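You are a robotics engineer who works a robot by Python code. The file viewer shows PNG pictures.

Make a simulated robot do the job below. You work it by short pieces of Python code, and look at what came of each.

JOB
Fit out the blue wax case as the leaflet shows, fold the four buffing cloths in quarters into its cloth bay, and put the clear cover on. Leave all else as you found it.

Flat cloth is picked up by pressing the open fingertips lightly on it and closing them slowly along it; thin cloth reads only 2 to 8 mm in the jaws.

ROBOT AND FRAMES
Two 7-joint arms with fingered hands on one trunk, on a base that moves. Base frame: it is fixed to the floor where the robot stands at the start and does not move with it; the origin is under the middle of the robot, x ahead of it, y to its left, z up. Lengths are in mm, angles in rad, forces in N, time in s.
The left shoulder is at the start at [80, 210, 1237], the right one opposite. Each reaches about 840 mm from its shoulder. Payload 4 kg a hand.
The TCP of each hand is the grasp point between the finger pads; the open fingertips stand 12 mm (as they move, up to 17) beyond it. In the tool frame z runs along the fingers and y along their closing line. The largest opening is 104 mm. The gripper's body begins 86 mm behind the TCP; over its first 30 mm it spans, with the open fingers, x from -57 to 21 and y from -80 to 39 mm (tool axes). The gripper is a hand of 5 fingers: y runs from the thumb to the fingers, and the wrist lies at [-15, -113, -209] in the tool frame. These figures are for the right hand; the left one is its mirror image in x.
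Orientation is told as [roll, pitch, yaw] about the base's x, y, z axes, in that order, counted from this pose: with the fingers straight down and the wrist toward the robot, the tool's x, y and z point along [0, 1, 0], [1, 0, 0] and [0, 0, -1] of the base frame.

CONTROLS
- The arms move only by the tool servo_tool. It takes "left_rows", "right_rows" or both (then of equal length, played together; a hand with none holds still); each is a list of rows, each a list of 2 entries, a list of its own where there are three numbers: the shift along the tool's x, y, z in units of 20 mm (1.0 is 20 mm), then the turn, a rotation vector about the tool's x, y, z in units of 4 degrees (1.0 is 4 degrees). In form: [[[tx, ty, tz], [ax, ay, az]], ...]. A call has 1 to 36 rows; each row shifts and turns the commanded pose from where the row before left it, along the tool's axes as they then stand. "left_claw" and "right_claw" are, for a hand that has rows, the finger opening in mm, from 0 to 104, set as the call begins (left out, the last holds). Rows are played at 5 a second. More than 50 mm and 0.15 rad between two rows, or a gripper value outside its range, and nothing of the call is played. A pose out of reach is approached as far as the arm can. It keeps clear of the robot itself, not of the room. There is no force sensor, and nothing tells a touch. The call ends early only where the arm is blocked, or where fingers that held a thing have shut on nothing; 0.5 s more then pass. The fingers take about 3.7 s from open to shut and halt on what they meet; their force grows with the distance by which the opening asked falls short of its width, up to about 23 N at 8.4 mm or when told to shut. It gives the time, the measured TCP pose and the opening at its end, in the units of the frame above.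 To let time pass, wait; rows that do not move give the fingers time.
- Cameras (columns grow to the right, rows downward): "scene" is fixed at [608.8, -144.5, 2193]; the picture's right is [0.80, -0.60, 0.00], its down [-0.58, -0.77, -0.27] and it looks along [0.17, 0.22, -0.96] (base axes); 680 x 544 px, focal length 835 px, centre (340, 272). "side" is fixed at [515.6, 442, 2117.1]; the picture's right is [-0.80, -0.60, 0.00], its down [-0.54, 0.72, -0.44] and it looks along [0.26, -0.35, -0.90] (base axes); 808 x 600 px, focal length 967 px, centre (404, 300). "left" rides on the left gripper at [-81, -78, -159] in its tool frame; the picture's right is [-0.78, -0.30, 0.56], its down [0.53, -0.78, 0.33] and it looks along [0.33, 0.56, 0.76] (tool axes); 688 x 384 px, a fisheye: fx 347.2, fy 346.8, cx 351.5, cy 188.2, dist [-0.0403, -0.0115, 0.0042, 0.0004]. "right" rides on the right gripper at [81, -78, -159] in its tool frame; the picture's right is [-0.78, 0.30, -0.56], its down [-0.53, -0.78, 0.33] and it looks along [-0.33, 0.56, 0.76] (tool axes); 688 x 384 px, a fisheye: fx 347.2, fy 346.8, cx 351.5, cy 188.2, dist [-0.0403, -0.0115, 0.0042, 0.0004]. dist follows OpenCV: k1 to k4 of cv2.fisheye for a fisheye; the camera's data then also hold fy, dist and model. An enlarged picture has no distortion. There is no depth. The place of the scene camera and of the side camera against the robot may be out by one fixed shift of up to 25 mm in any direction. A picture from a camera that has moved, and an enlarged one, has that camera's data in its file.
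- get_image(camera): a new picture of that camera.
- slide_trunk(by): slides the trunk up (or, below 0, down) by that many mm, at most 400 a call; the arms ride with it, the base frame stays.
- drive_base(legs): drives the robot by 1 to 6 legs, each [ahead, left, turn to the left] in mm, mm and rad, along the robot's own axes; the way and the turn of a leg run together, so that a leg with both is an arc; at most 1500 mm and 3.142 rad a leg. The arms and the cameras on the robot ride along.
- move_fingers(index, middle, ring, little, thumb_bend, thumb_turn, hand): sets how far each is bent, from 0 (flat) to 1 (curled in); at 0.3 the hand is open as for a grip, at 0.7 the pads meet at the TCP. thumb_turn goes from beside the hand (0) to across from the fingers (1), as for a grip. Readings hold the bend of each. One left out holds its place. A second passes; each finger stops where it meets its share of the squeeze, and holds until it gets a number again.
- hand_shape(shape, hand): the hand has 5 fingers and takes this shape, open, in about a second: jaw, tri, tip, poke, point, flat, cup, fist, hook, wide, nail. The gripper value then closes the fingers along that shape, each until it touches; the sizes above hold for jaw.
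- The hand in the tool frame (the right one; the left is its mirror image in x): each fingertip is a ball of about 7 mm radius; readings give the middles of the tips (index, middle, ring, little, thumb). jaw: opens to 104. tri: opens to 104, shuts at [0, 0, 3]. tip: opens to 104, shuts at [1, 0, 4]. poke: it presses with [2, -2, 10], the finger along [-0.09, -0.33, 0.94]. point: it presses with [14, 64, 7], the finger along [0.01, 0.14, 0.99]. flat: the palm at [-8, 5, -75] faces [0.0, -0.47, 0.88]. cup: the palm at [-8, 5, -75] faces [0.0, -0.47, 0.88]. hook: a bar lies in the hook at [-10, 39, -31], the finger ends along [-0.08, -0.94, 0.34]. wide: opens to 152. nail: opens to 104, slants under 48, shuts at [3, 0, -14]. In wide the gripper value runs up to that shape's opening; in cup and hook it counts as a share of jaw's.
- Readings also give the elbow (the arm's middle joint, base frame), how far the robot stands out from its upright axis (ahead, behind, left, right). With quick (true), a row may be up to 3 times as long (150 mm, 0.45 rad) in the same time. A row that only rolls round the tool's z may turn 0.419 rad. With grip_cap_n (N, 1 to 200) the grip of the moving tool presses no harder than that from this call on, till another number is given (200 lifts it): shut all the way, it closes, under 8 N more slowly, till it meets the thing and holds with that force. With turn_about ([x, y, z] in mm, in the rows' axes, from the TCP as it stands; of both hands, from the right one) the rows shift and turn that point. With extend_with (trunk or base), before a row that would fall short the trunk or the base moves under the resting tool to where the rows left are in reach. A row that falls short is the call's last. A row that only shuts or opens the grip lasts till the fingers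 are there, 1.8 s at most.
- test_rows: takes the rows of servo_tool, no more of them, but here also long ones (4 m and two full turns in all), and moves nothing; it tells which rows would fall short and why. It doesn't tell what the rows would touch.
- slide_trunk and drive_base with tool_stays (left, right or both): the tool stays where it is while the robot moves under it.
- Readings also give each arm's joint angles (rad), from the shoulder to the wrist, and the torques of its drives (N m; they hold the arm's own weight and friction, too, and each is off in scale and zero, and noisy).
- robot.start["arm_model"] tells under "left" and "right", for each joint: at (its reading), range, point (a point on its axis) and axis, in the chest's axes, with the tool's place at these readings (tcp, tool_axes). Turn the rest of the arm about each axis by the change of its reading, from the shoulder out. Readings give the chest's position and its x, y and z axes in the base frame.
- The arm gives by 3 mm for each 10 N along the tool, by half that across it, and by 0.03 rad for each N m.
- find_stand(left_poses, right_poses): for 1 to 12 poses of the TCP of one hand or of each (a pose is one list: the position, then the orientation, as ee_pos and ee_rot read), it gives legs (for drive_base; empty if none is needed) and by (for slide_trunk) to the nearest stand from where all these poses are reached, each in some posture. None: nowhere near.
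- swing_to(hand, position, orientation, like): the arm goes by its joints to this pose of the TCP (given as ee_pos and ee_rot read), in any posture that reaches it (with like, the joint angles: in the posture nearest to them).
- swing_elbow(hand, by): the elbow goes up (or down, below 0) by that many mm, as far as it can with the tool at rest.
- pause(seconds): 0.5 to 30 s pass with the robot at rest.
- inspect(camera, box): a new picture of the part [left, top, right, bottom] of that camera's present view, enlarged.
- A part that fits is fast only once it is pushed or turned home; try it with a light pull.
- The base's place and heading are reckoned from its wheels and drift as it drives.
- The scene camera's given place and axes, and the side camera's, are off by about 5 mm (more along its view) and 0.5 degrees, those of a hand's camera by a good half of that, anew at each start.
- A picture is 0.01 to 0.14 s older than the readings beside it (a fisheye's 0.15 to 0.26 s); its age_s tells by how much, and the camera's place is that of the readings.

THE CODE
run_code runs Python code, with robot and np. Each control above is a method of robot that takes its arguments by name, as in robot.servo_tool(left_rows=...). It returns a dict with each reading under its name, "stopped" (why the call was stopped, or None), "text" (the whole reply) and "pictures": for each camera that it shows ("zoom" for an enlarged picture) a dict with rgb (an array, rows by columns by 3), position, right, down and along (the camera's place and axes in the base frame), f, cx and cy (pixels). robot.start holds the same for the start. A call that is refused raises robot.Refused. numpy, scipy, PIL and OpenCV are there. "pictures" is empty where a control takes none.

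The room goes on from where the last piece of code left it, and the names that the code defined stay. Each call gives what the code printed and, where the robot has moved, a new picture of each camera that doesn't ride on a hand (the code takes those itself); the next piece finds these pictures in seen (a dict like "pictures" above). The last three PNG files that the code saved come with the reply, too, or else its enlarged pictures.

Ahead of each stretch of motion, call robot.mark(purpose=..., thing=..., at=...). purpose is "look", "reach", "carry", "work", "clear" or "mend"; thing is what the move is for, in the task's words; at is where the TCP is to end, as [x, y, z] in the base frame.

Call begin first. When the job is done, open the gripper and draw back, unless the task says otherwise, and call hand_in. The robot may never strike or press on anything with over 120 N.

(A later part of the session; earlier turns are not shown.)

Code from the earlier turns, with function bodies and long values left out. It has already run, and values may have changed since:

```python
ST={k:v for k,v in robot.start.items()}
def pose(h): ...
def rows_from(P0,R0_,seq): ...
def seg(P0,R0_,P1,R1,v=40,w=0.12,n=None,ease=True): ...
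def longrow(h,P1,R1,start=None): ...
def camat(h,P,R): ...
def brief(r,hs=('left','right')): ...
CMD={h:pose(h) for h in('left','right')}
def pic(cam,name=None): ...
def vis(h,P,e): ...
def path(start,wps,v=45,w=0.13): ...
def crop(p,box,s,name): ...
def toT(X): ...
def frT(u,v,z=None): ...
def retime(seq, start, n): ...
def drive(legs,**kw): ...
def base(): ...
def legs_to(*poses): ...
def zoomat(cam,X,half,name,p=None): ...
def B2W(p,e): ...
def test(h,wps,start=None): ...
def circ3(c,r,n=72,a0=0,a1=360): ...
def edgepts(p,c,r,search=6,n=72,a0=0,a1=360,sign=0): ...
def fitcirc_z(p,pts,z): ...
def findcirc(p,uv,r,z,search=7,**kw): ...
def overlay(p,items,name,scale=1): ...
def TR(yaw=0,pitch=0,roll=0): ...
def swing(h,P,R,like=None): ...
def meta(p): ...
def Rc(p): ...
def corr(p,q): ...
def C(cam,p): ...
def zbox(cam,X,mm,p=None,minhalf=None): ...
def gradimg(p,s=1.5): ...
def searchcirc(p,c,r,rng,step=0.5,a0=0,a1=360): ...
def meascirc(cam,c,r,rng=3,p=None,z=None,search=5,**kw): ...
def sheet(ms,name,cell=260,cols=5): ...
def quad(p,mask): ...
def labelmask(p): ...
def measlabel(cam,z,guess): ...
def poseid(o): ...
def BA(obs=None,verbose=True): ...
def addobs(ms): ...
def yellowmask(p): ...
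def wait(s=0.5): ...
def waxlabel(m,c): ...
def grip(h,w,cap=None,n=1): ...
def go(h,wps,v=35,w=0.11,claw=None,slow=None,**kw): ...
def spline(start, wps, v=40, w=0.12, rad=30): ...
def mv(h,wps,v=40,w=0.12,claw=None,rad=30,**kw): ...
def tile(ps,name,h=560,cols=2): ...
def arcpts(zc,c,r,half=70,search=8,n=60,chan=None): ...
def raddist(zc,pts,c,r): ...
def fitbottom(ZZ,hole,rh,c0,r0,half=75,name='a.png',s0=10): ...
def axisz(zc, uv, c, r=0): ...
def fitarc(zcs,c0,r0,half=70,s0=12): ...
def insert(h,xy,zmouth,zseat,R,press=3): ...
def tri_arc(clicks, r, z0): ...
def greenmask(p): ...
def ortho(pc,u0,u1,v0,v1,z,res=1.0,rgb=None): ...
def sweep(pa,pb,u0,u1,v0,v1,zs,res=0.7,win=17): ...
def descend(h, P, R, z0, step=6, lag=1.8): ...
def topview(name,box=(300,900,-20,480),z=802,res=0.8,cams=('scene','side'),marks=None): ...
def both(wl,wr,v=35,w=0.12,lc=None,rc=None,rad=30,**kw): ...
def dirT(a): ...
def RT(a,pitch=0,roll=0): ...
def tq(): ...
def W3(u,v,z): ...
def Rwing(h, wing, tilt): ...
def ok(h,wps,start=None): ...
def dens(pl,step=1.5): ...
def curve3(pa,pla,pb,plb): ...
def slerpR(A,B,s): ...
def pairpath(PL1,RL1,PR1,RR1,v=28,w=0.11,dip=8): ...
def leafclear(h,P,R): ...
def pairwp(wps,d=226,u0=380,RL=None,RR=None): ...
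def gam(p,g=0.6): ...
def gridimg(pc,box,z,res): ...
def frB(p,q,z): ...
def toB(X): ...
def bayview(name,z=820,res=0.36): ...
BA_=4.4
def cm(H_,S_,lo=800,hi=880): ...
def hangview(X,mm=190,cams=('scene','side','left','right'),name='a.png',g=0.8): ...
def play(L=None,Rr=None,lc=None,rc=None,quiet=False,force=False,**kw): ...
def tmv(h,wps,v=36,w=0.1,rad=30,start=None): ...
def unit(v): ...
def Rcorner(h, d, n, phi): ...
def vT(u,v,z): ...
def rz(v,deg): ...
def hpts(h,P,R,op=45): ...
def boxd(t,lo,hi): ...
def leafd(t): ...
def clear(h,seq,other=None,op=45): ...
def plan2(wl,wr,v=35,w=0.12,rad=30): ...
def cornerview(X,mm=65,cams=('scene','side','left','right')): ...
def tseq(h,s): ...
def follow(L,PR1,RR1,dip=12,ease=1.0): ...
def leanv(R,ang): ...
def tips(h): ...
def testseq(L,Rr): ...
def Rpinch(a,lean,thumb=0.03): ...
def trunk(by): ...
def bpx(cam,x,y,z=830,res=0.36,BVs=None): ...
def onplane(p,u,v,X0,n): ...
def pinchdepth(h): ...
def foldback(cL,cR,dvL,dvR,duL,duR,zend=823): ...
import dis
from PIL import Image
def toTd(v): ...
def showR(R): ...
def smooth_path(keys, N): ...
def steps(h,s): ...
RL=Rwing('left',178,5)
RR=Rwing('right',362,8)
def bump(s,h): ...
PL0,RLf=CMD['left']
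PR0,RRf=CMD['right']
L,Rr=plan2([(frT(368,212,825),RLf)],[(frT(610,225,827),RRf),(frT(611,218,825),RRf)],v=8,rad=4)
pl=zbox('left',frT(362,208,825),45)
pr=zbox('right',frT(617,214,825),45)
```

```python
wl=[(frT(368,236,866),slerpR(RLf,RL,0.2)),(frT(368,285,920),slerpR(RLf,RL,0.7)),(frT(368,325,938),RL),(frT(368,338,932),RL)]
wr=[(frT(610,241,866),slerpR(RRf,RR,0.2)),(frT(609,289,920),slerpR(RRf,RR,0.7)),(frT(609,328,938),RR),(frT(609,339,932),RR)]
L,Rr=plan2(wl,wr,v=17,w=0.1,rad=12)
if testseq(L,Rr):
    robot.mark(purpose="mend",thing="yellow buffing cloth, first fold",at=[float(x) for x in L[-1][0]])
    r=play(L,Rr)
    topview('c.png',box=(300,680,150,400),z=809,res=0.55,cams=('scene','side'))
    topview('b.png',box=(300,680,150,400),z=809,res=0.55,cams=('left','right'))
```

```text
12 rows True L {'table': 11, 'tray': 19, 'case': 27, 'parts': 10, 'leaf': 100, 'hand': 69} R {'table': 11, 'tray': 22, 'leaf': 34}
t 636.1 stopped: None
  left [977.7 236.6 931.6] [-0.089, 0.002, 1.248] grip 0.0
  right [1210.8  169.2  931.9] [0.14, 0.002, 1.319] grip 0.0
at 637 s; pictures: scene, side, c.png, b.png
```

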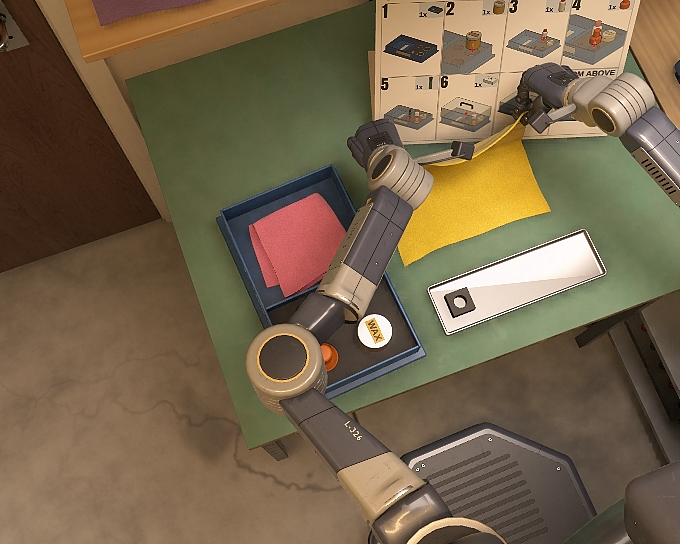

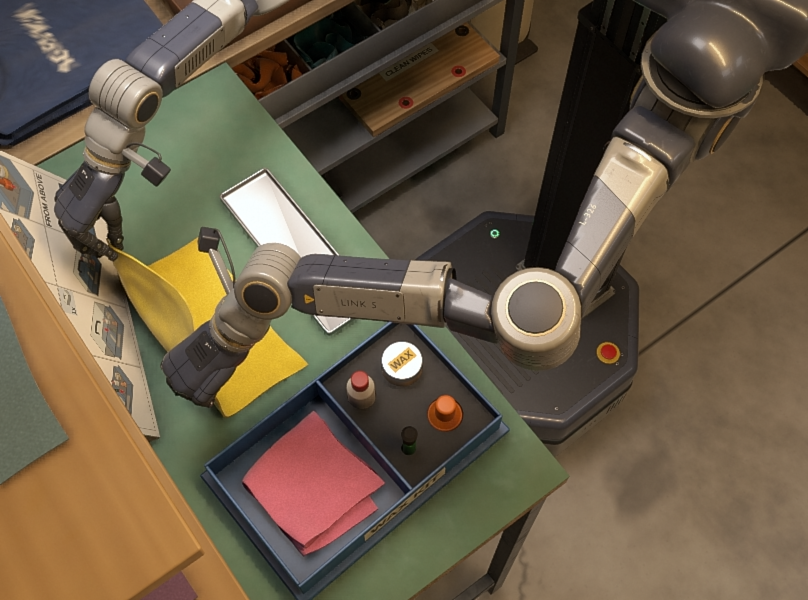

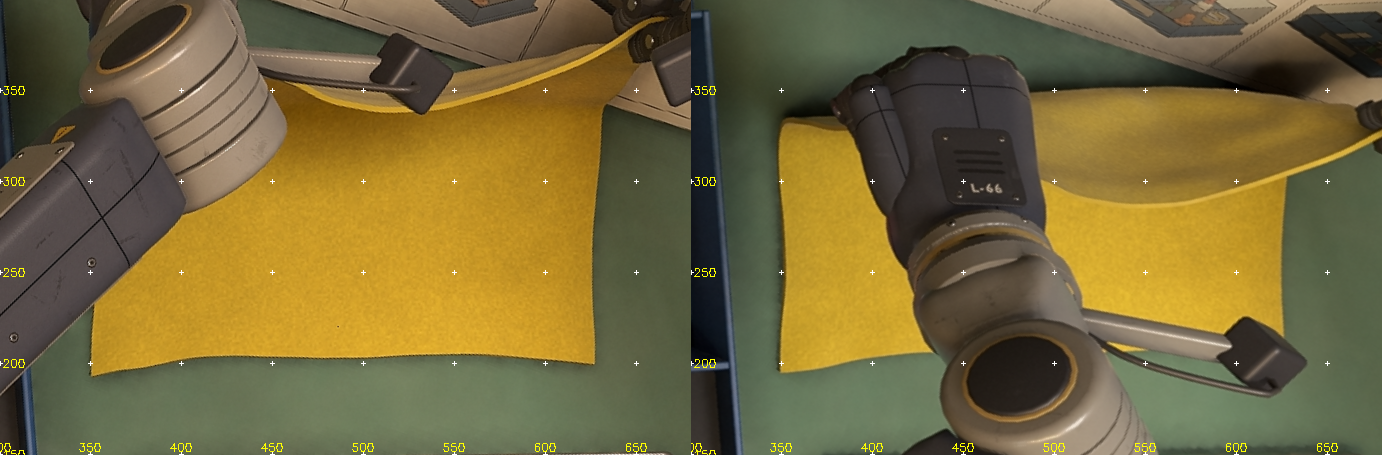

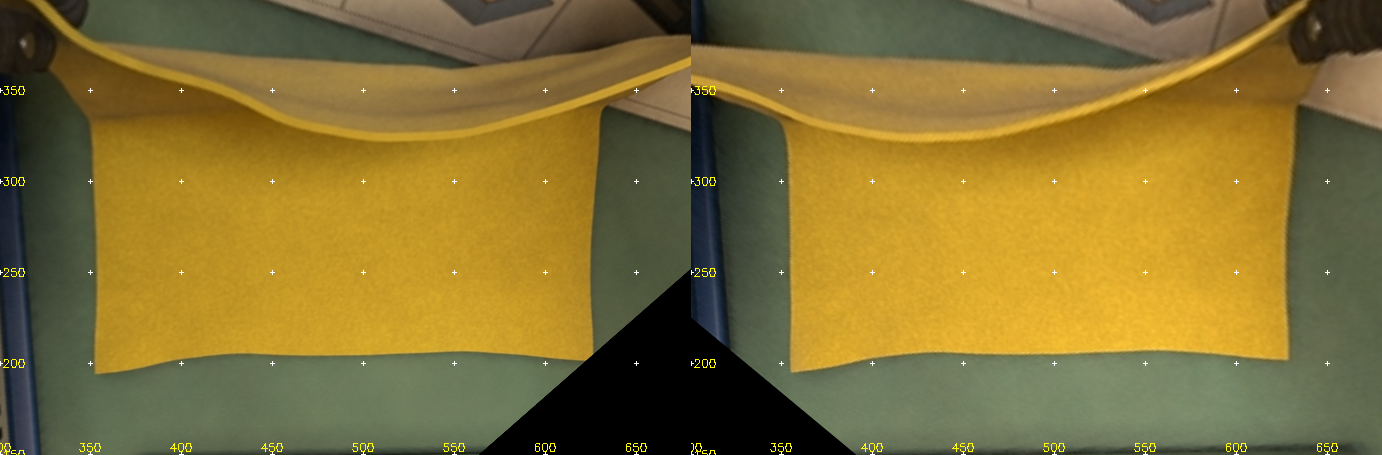

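```python
def rolldown(cL,cR,dv=30,du=17,zend=824,top=None):
    RL2,RR2=leanv(RL,0.25),leanv(RR,0.25); out=[]
    for h,c,sg,R0_,R2_ in (('left',cL,1,CMD['left'][1],RL2),('right',cR,-1,CMD['right'][1],RR2)):
        t0=toT(CMD[h][0]); ue=c[0]+sg*du; ve=c[1]+dv
        w=[]
        for f,dz in ((0.27,-2),(0.55,-3),(0.8,-1),(1.0,0)):
            w.append((frT(t0[0]+(ue-t0[0])*f, t0[1]+(ve-t0[1])*f, t0[2]+(zend-t0[2])*f+dz),slerpR(R0_,R2_,min(1,f*1.15))))
        out.append(w)
    return plan2(out[0],out[1],v=15,w=0.1,rad=15)
print(showR(leanv(RL,0.25)),showR(RLf))
L,Rr=rolldown((351,197),(629,201),dv=31,du=16)
print([toT(a[0]).round(0).tolist() for a in L])
robot.mark(purpose="work",thing="yellow buffing cloth, first fold",at=[float(x) for x in L[-1][0]])
r=play(L,Rr)
topview('c.png',box=(300,680,150,380),z=809,res=0.55,cams=('scene','side'))
topview('a.png',box=(300,680,150,380),z=809,res=0.55,cams=('left','right'))
```

```text
[[-1.0, 0.06, -0.08], [0.03, 0.97, 0.25], [0.09, 0.24, -0.97]] [[-1.0, 0.06, -0.08], [0.03, 0.97, 0.25], [0.09, 0.24, -0.97]]
12 rows True L {'table': 2, 'tray': 23, 'case': 20, 'parts': 6, 'leaf': 102, 'hand': 69} R {'table': 2, 'tray': 25, 'leaf': 36}
[[368.0, 332.0, 926.0], [368.0, 322.0, 916.0], [368.0, 313.0, 905.0], [368.0, 304.0, 896.0], [368.0, 294.0, 886.0], [368.0, 283.0, 876.0], [367.0, 273.0, 865.0], [367.0, 264.0, 857.0], [367.0, 253.0, 847.0], [367.0, 243.0, 838.0], [367.0, 232.0, 828.0], [367.0, 228.0, 824.0]]
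t 639.5 stopped: None
  left [946.1 131.2 823.9] [-0.077, -0.251, 1.248] grip 0.0
  right [1184.    65.7  823.9] [0.131, -0.243, 1.316] grip 0.0
at 639 s; pictures: scene, side, c.png, a.png
```

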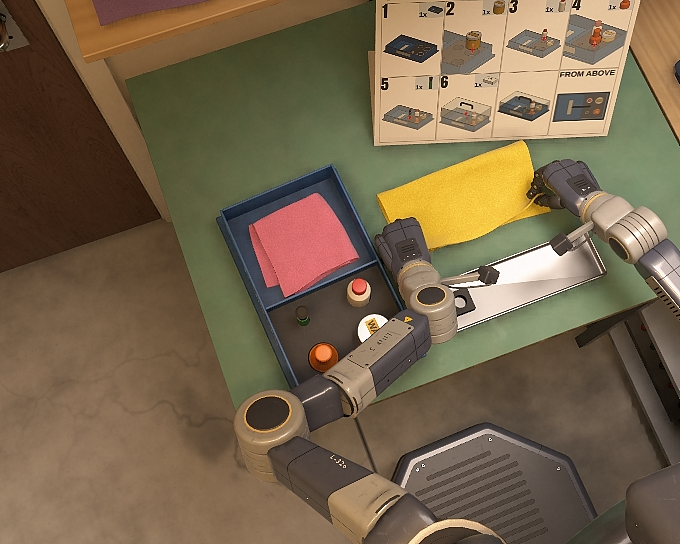

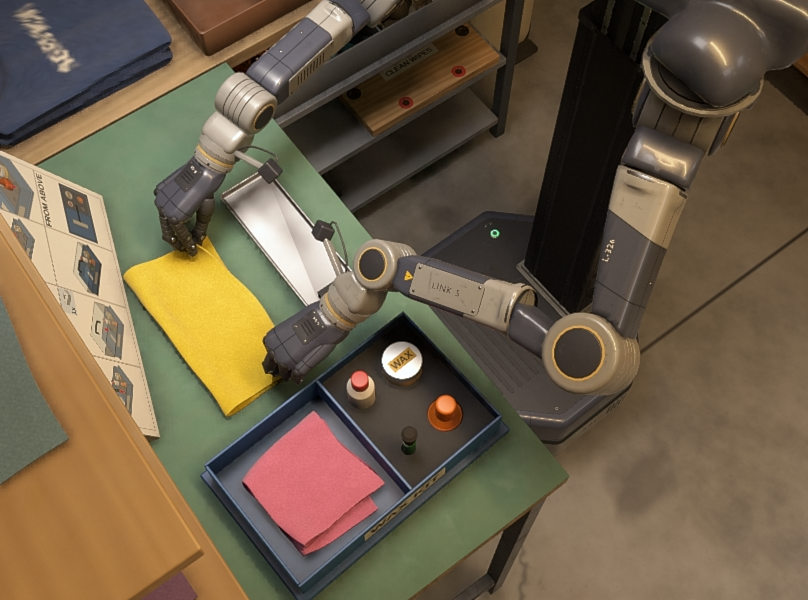

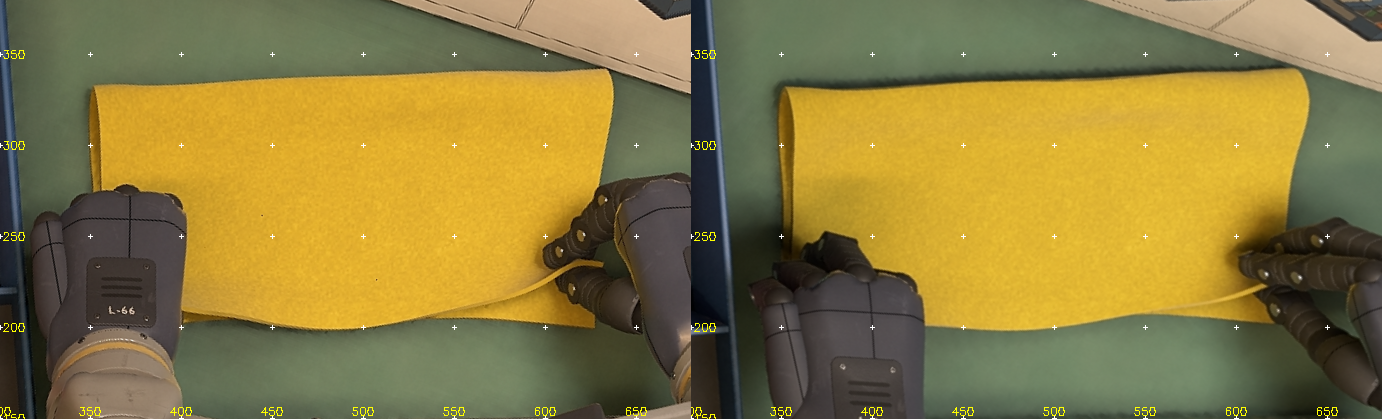

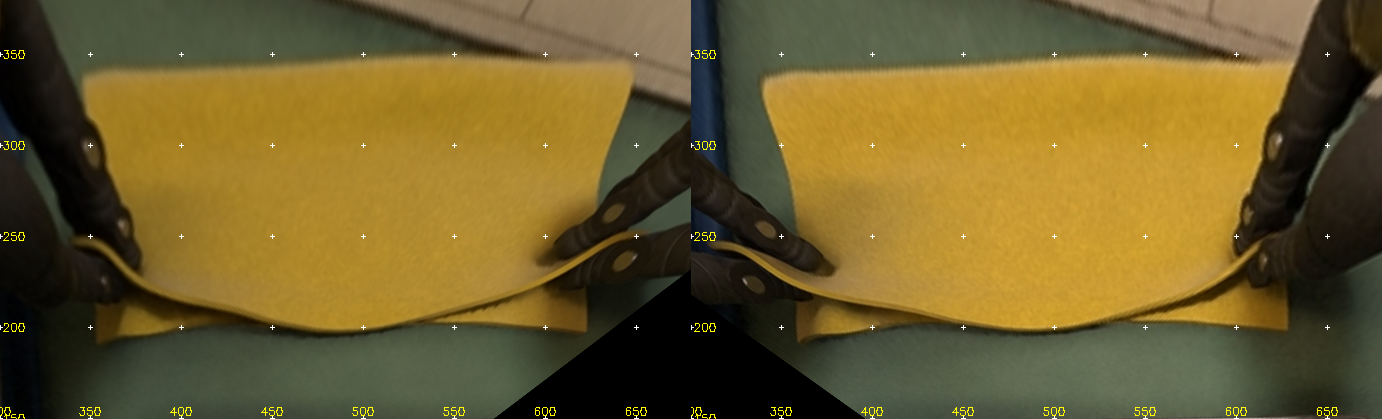

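```python
PL0,RLf=CMD['left']; PR0,RRf=CMD['right']
L,Rr=plan2([(frT(367,223,824),RLf)],[(frT(613,226,824),RRf)],v=8,rad=4)
r=play(L,Rr)
robot.mark(purpose="clear",thing="yellow buffing cloth",at=[float(x) for x in L[-1][0]])
r=play([CMD['left']]*3,[CMD['right']]*3,lc=32,rc=32)
wait(0.5)
topview('c.png',box=(300,680,150,380),z=809,res=0.55,cams=('scene','side'))
pl=zbox('left',frT(362,218,825),45); pr=zbox('right',frT(617,222,825),45)
Image.fromarray(np.hstack([pl['rgb'],pr['rgb']])).save('a.png')
```

```text
2 rows True L {'table': 2, 'tray': 19, 'case': 20, 'parts': 5, 'hand': 74} R {'table': 2, 'tray': 20, 'leaf': 80}
t 640.1 stopped: None
  left [944.7 126.3 823.6] [-0.077, -0.25, 1.248] grip 0.0
  right [1182.2   59.5  824. ] [0.131, -0.243, 1.318] grip 0.0
t 641.7 stopped: None
  left [944.8 126.6 823.5] [-0.077, -0.25, 1.248] grip 32.8
  right [1182.4   59.6  823.9] [0.131, -0.241, 1.316] grip 32.2
at 642 s; pictures: scene, side, c.png, a.png
```

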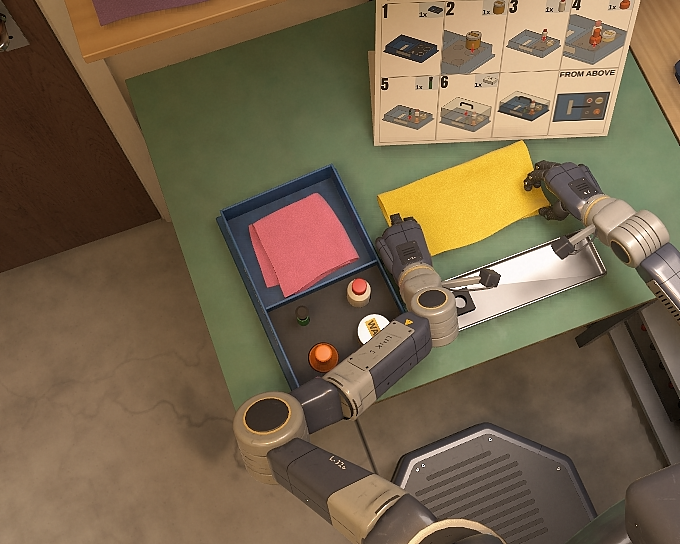

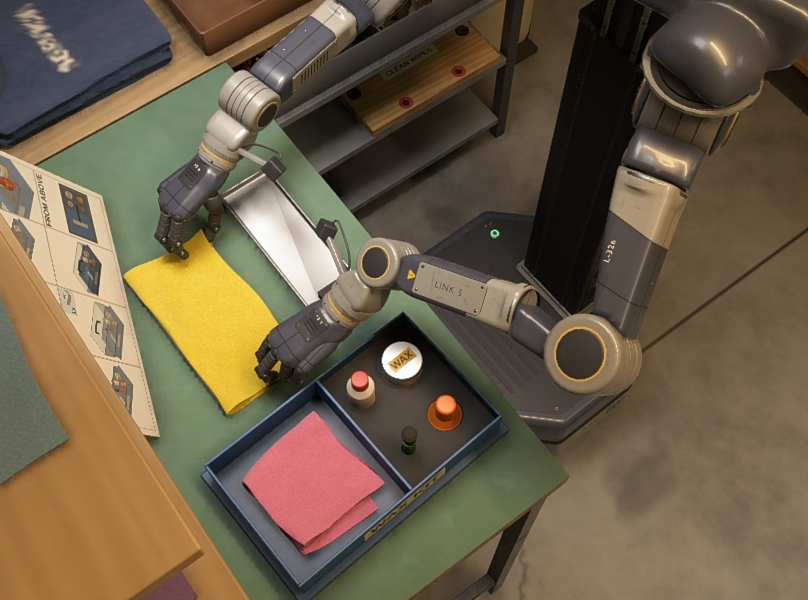

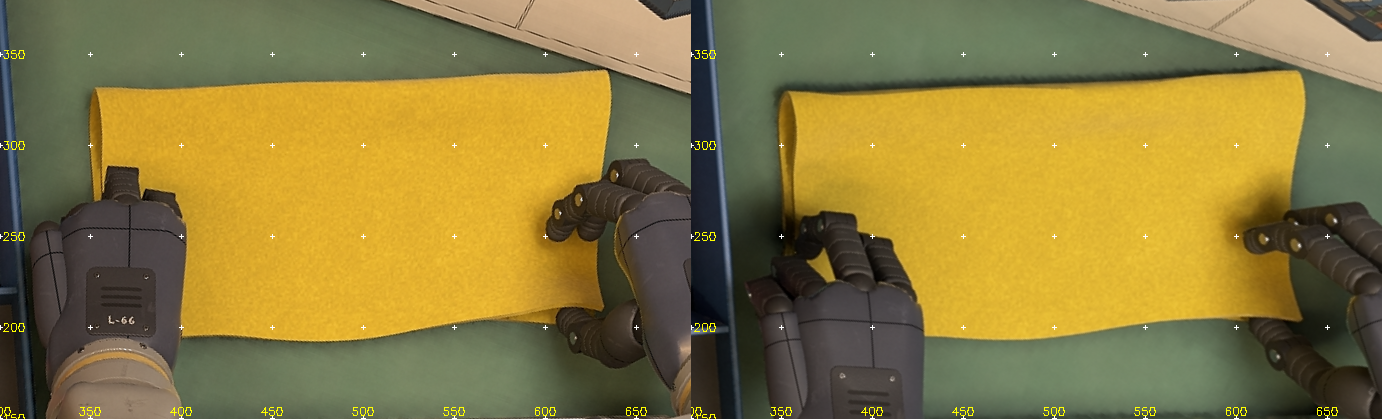

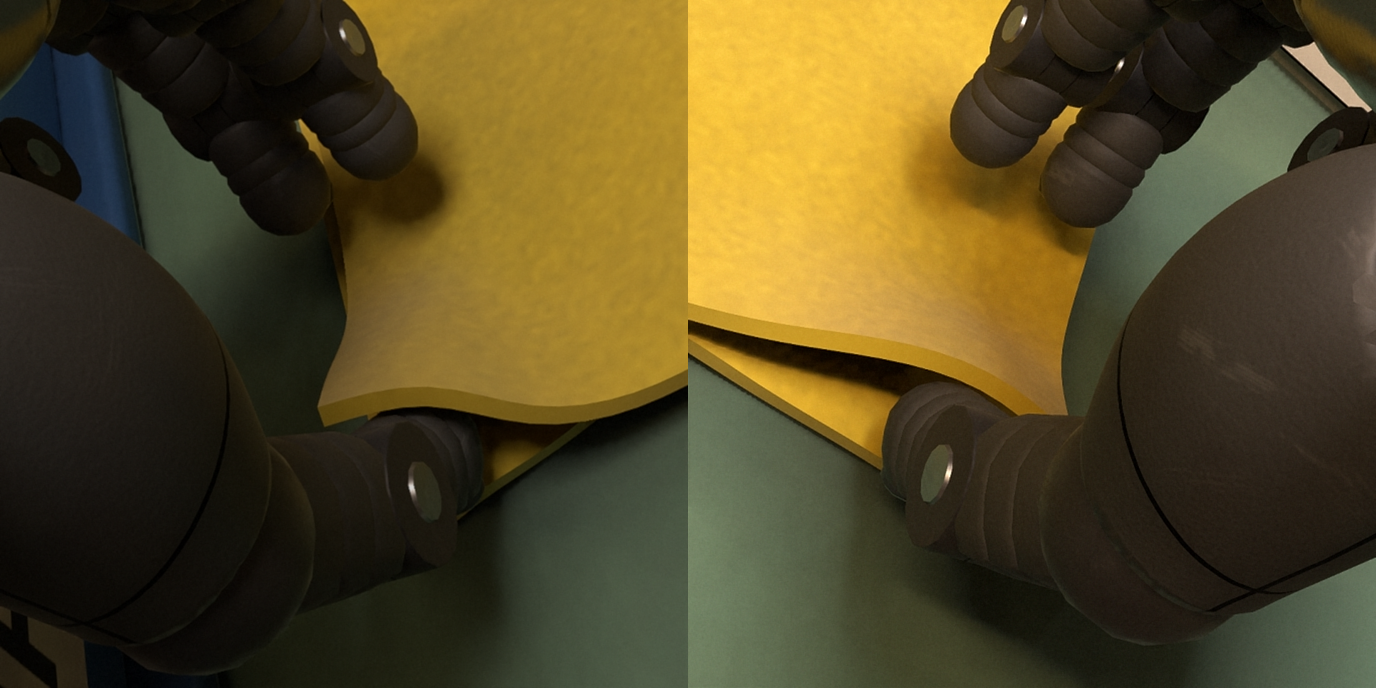

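```python
bayview('a.png',z=820)
dis.dis(Rpinch)
```

```text
3           RESUME                   0

  4           LOAD_GLOBAL              1 (leanv + NULL)
              LOAD_GLOBAL              3 (RT + NULL)
              LOAD_FAST                0 (a)
              CALL                     1
              LOAD_GLOBAL              4 (np)
              LOAD_ATTR                7 (radians + NULL|self)
              LOAD_FAST                1 (lean)
              CALL                     1
              CALL                     2
              STORE_FAST_LOAD_FAST    51 (R, R)
              LOAD_GLOBAL              8 (Rot)
              LOAD_ATTR               11 (from_rotvec + NULL|self)
              LOAD_FAST                2 (thumb)
              UNARY_NEGATIVE
              LOAD_CONST               1 (0)
              LOAD_CONST               1 (0)
              BUILD_LIST               3
              CALL                     1
              LOAD_ATTR               13 (as_matrix + NULL|self)
              CALL                     0
              BINARY_OP                4 (@)
              RETURN_VALUE
at 642 s; pictures: a.png
```

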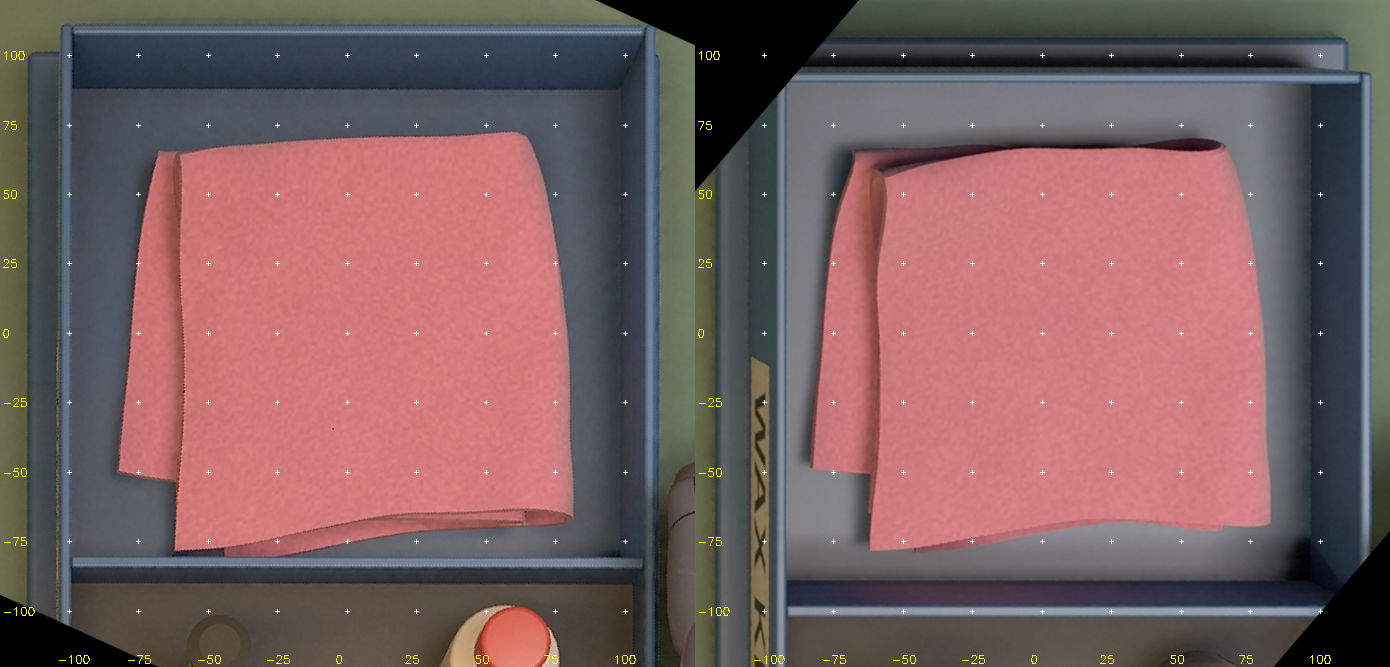

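```python
PL0,RLf=CMD['left']; PR0,RRf=CMD['right']
Rp=Rpinch(BA_,0)
L,Rr=plan2([(frT(366,211,828),RLf),(frT(363,205,850),RLf)],[(frT(615,214,828),RRf),(frT(620,208,850),RRf)],v=9,rad=6)
robot.mark(purpose="clear",thing="yellow buffing cloth",at=[float(x) for x in L[-1][0]])
r=play(L,Rr)
L,Rr=plan2([(frT(355,210,915),slerpR(RLf,Rp,0.15)),(frB(40,-45,945),slerpR(RLf,Rp,0.75)),(frB(-26,-54,905),Rp),(frB(-26,-54,846),Rp)],[(frT(640,205,920),RRf),(frT(640,200,1010),Rwing('right',350,45))],v=26,w=0.11,rad=25)
if testseq(L,Rr):
    robot.mark(purpose="mend",thing="pink buffing cloth, take out to refold",at=[float(x) for x in L[-1][0]])
    r=play(L,Rr,lc=36,rc=36)
    topview('c.png',box=(300,680,150,380),z=809,res=0.55,cams=('scene','side'))
    CV=cornerview(frB(-30,-54,825),70)
```

```text
5 rows True L {'table': 4, 'tray': 15, 'case': 21, 'parts': 5, 'hand': 76} R {'table': 4, 'tray': 15, 'leaf': 87}
t 643.8 stopped: None
  left [935.4 110.3 849.8] [-0.077, -0.25, 1.248] grip 32.8
  right [1183.8   39.9  850.1] [0.133, -0.241, 1.316] grip 32.2
17 rows True L {'table': 31, 'tray': 34, 'case': -8, 'parts': 9, 'hand': 94} R {'table': 36, 'tray': 28, 'leaf': 108}
t 649.6 stopped: None
  left [762.6 194.1 845.3] [0.002, -0.031, -0.209] grip 36.4
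  right [1201.2   27.5 1009.8] [0.785, 0.0, 1.108] grip 35.5
at 650 s; pictures: scene, side, c.png, a.png, b.png
```

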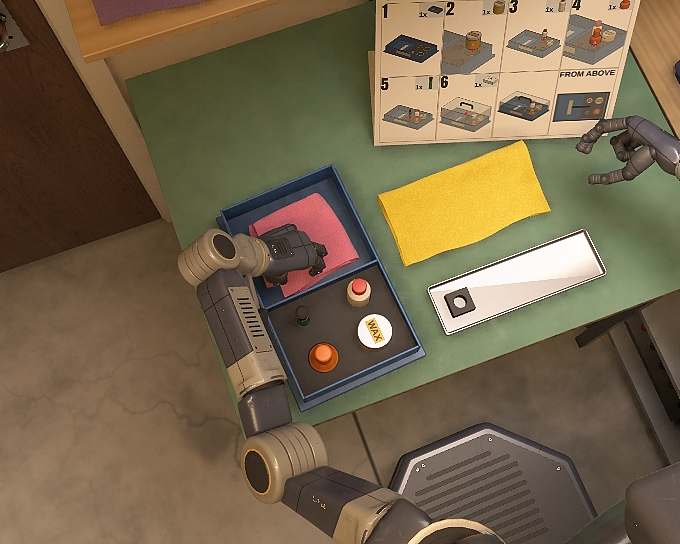

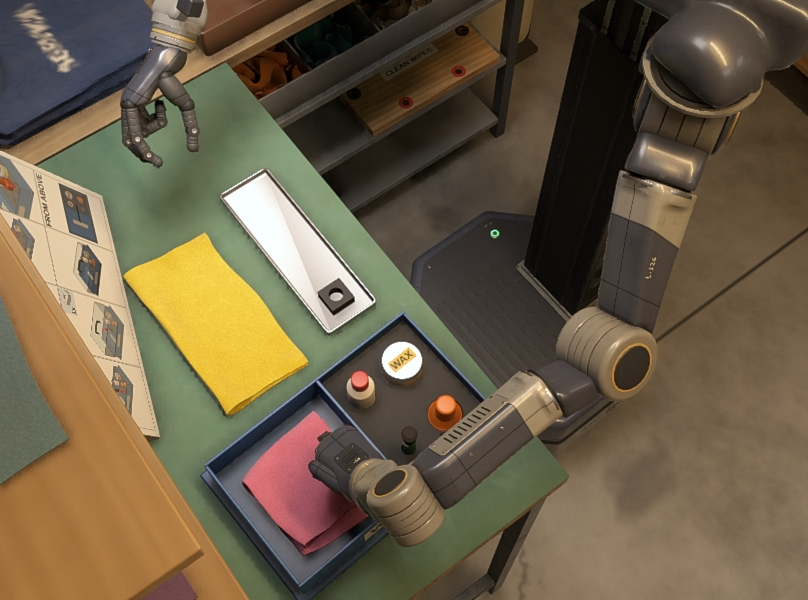

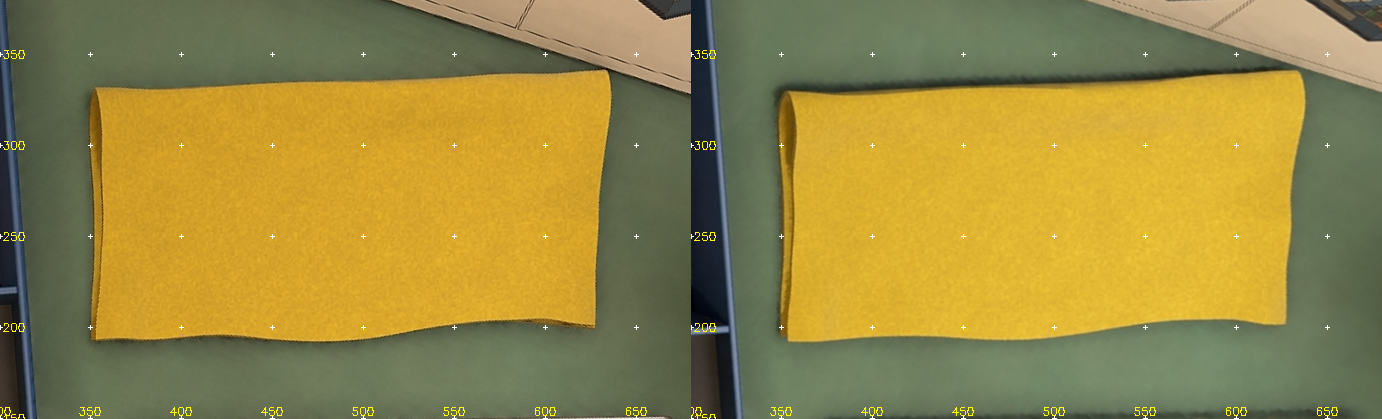

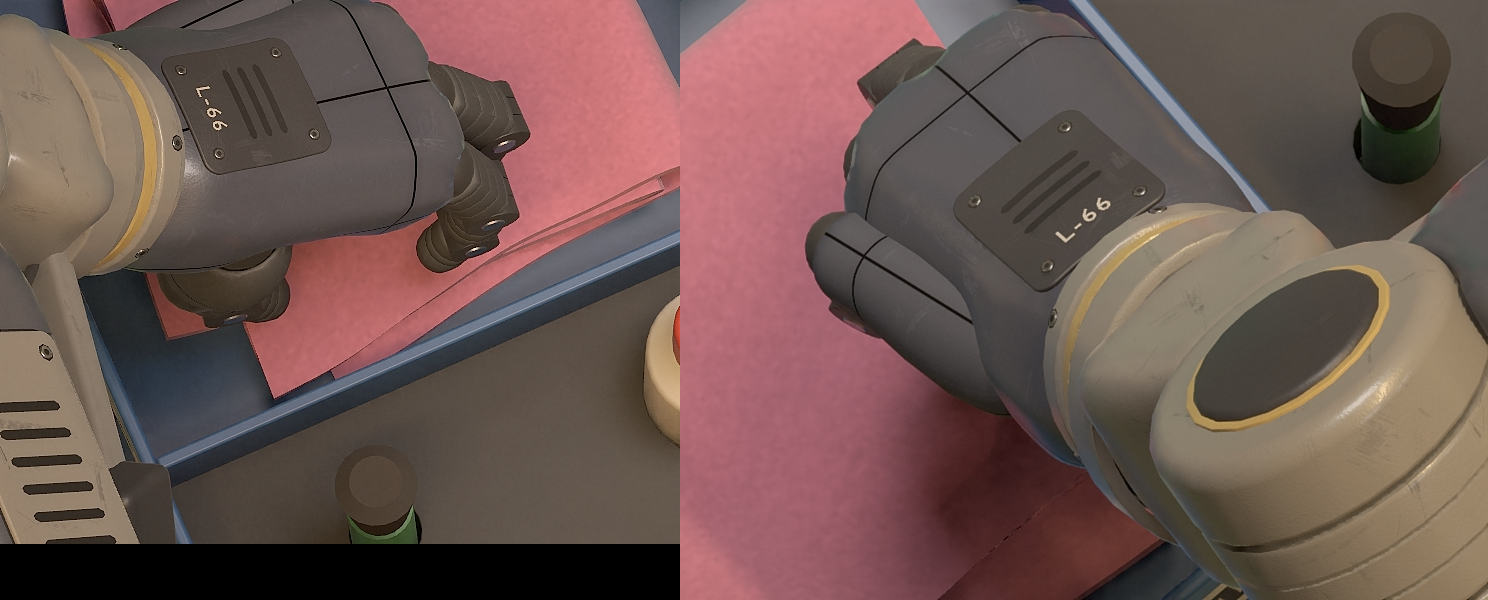

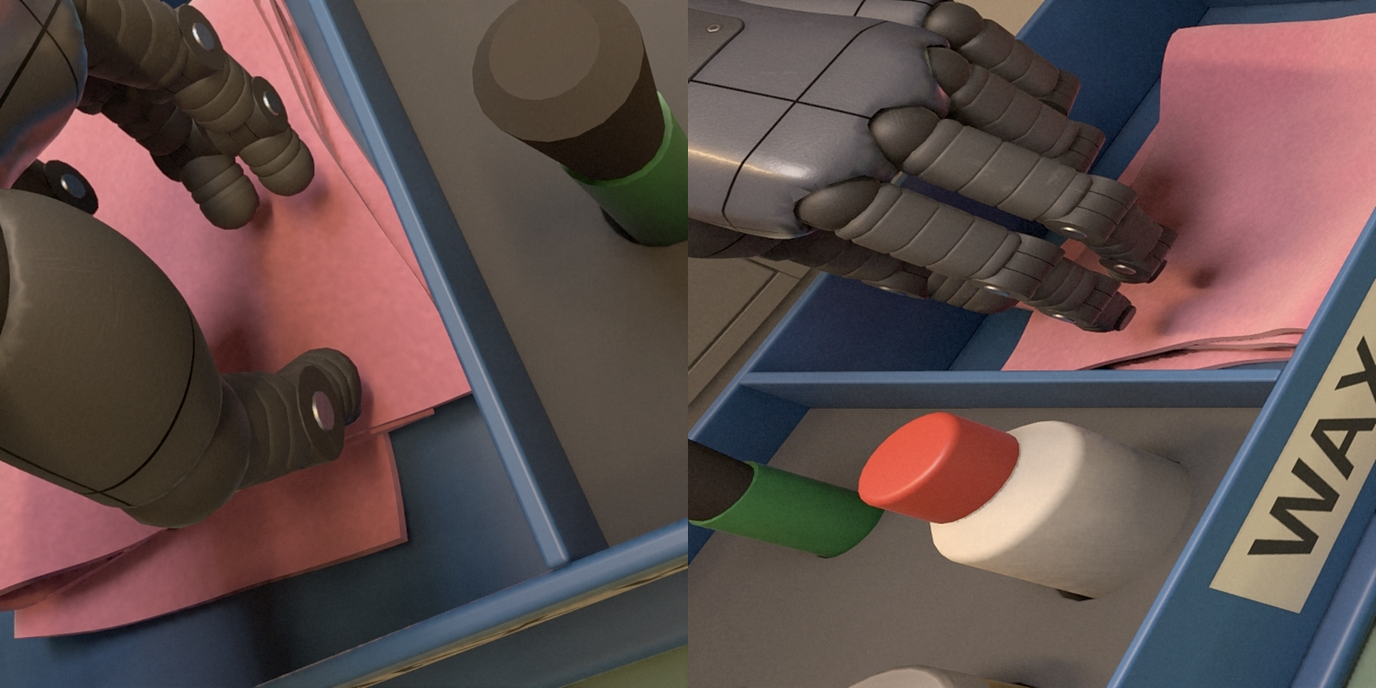

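```python
r=mv('left',[(frB(-25,-53,824.5),Rp)],v=8)
tips('left')
r=grip('left',0,14,n=1)
tips('left')
CV=cornerview(frB(-30,-54,825),60)
```

```text
t 650.8 stopped: None
  left [763.9 194.8 826.2] [0.003, -0.033, -0.211] grip 36.7
left [171.92 235.9  826.2 ] cmd z 824.5 grip 36.7 [[197.0, 228.7, 823.4], [196.3, 247.3, 823.8], [146.1, 233.9, 822.2]]
t 652.9 None grip 7.6 [[-8.9, 1.3, 3.5], [9.9, 10.7, 1.2], [25.1, -7.2, -59.5], [35.7, -8.4, -66.1], [-0.4, -12.4, 2.3]]
left [171.24 236.43 825.9 ] cmd z 824.5 grip 7.6 [[173.4, 227.7, 822.4], [181.1, 247.2, 825.1], [159.0, 235.0, 823.2]]
at 653 s; pictures: scene, side, a.png, b.png
```

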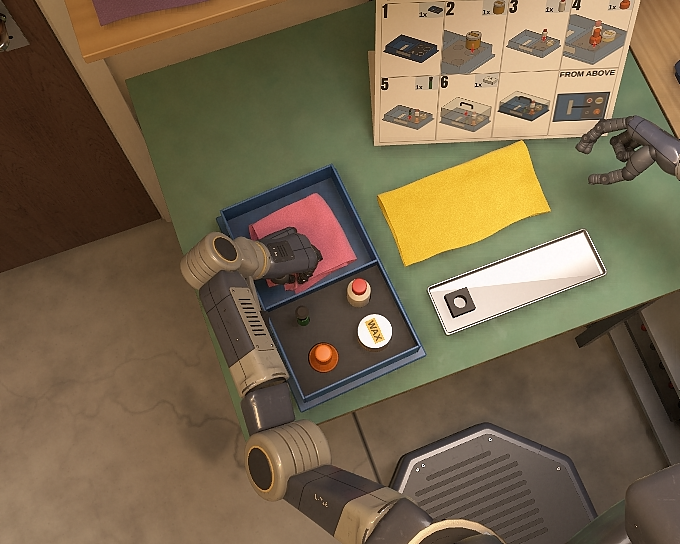

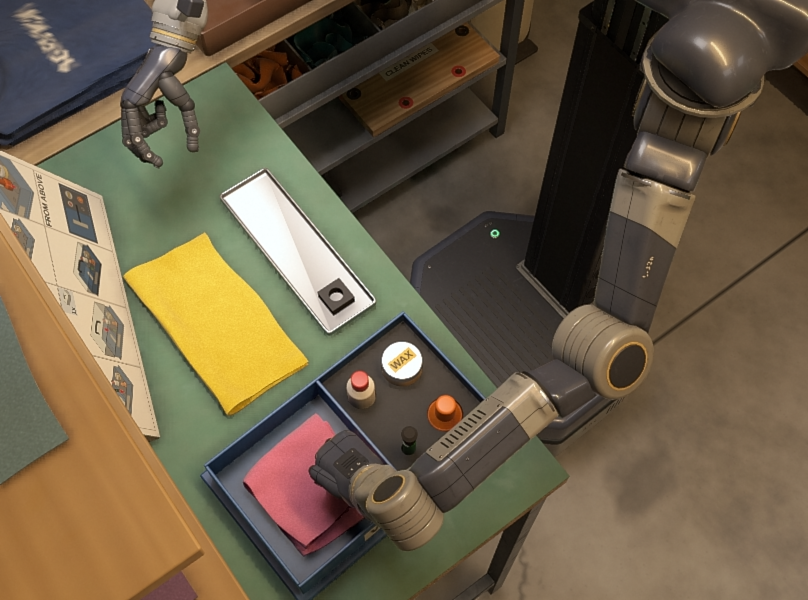

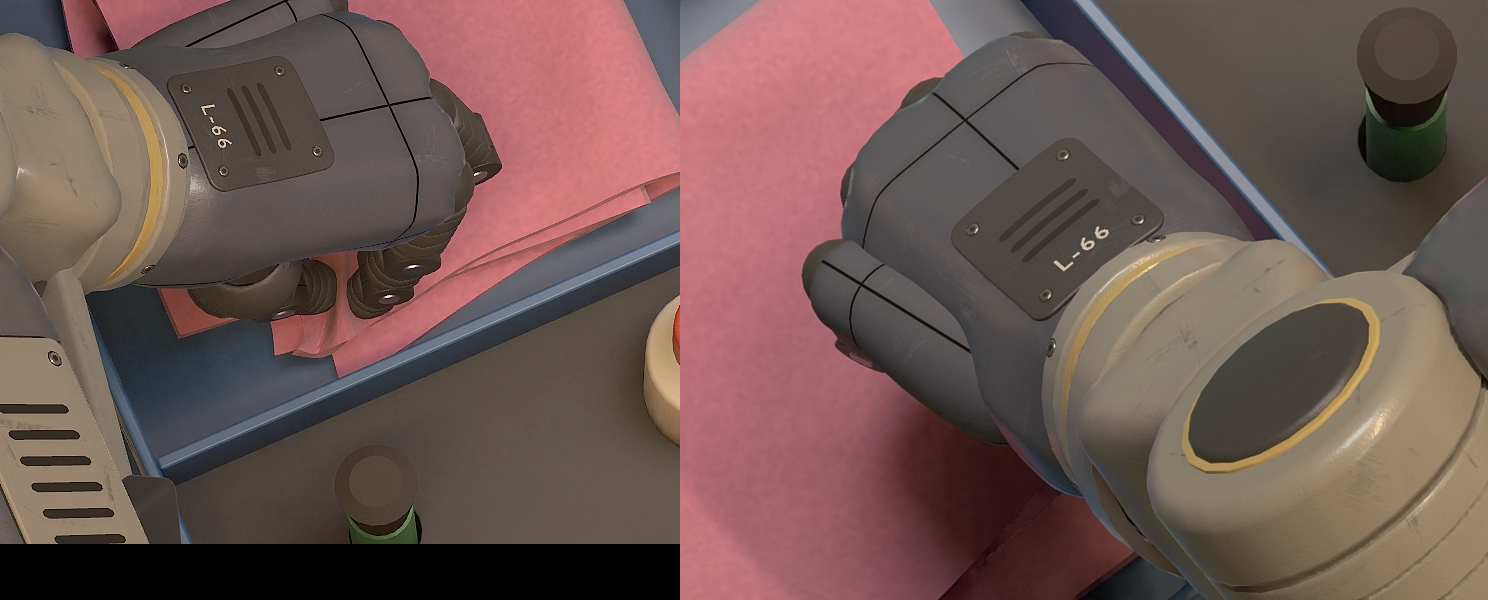

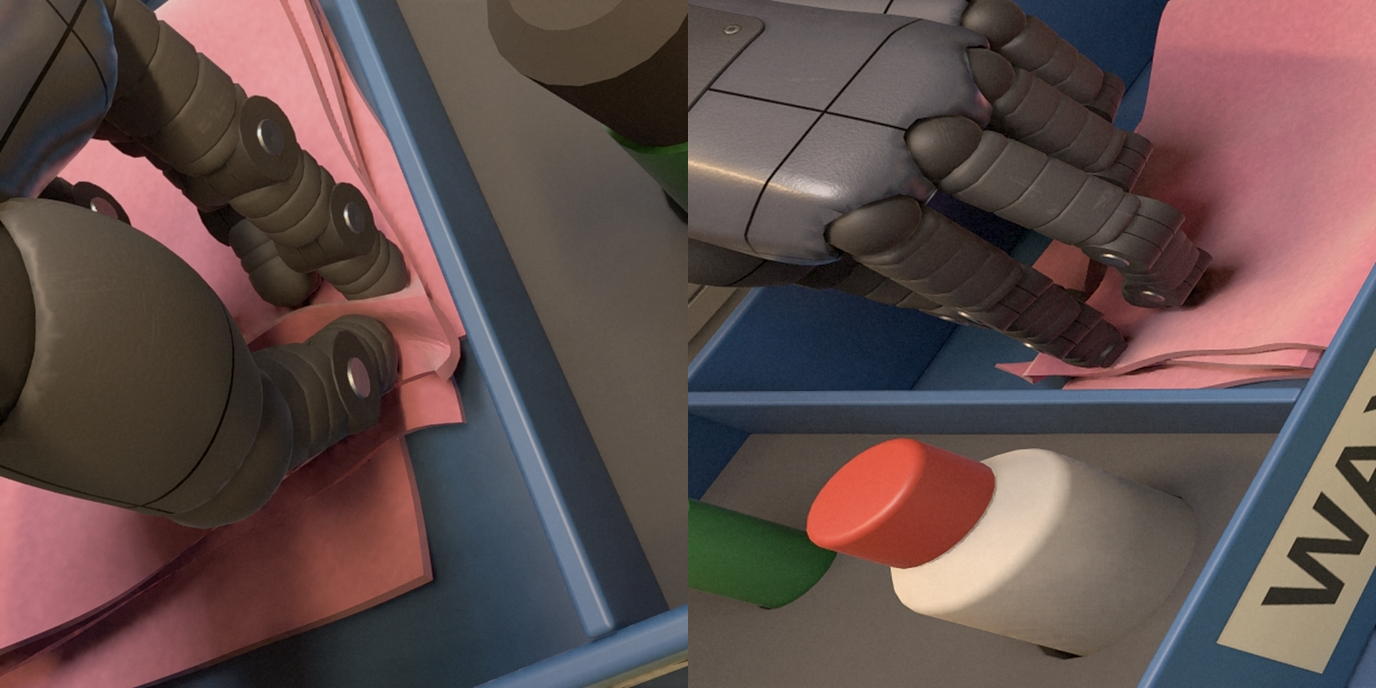

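```python
robot.mark(purpose="mend",thing="pink buffing cloth, take out to refold",at=[float(x) for x in frB(-10,-25,960)])
r=mv('left',[(frB(-25,-52,850),Rp),(frB(-10,-25,960),RT(20,-0.05))],v=16,rad=15)
tips('left')
CV=cornerview(frB(-10,-25,920),100)
```

```text
t 655.4 stopped: None
  left [783.7 219.5 959.8] [-0.002, -0.047, 0.064] grip 0.5
left [183.84 265.22 959.8 ] cmd z 960.0 grip 0.5 [[189.3, 256.9, 955.6], [188.4, 277.2, 958.0], [174.1, 262.5, 956.4]]
at 655 s; pictures: scene, side, a.png, b.png
```

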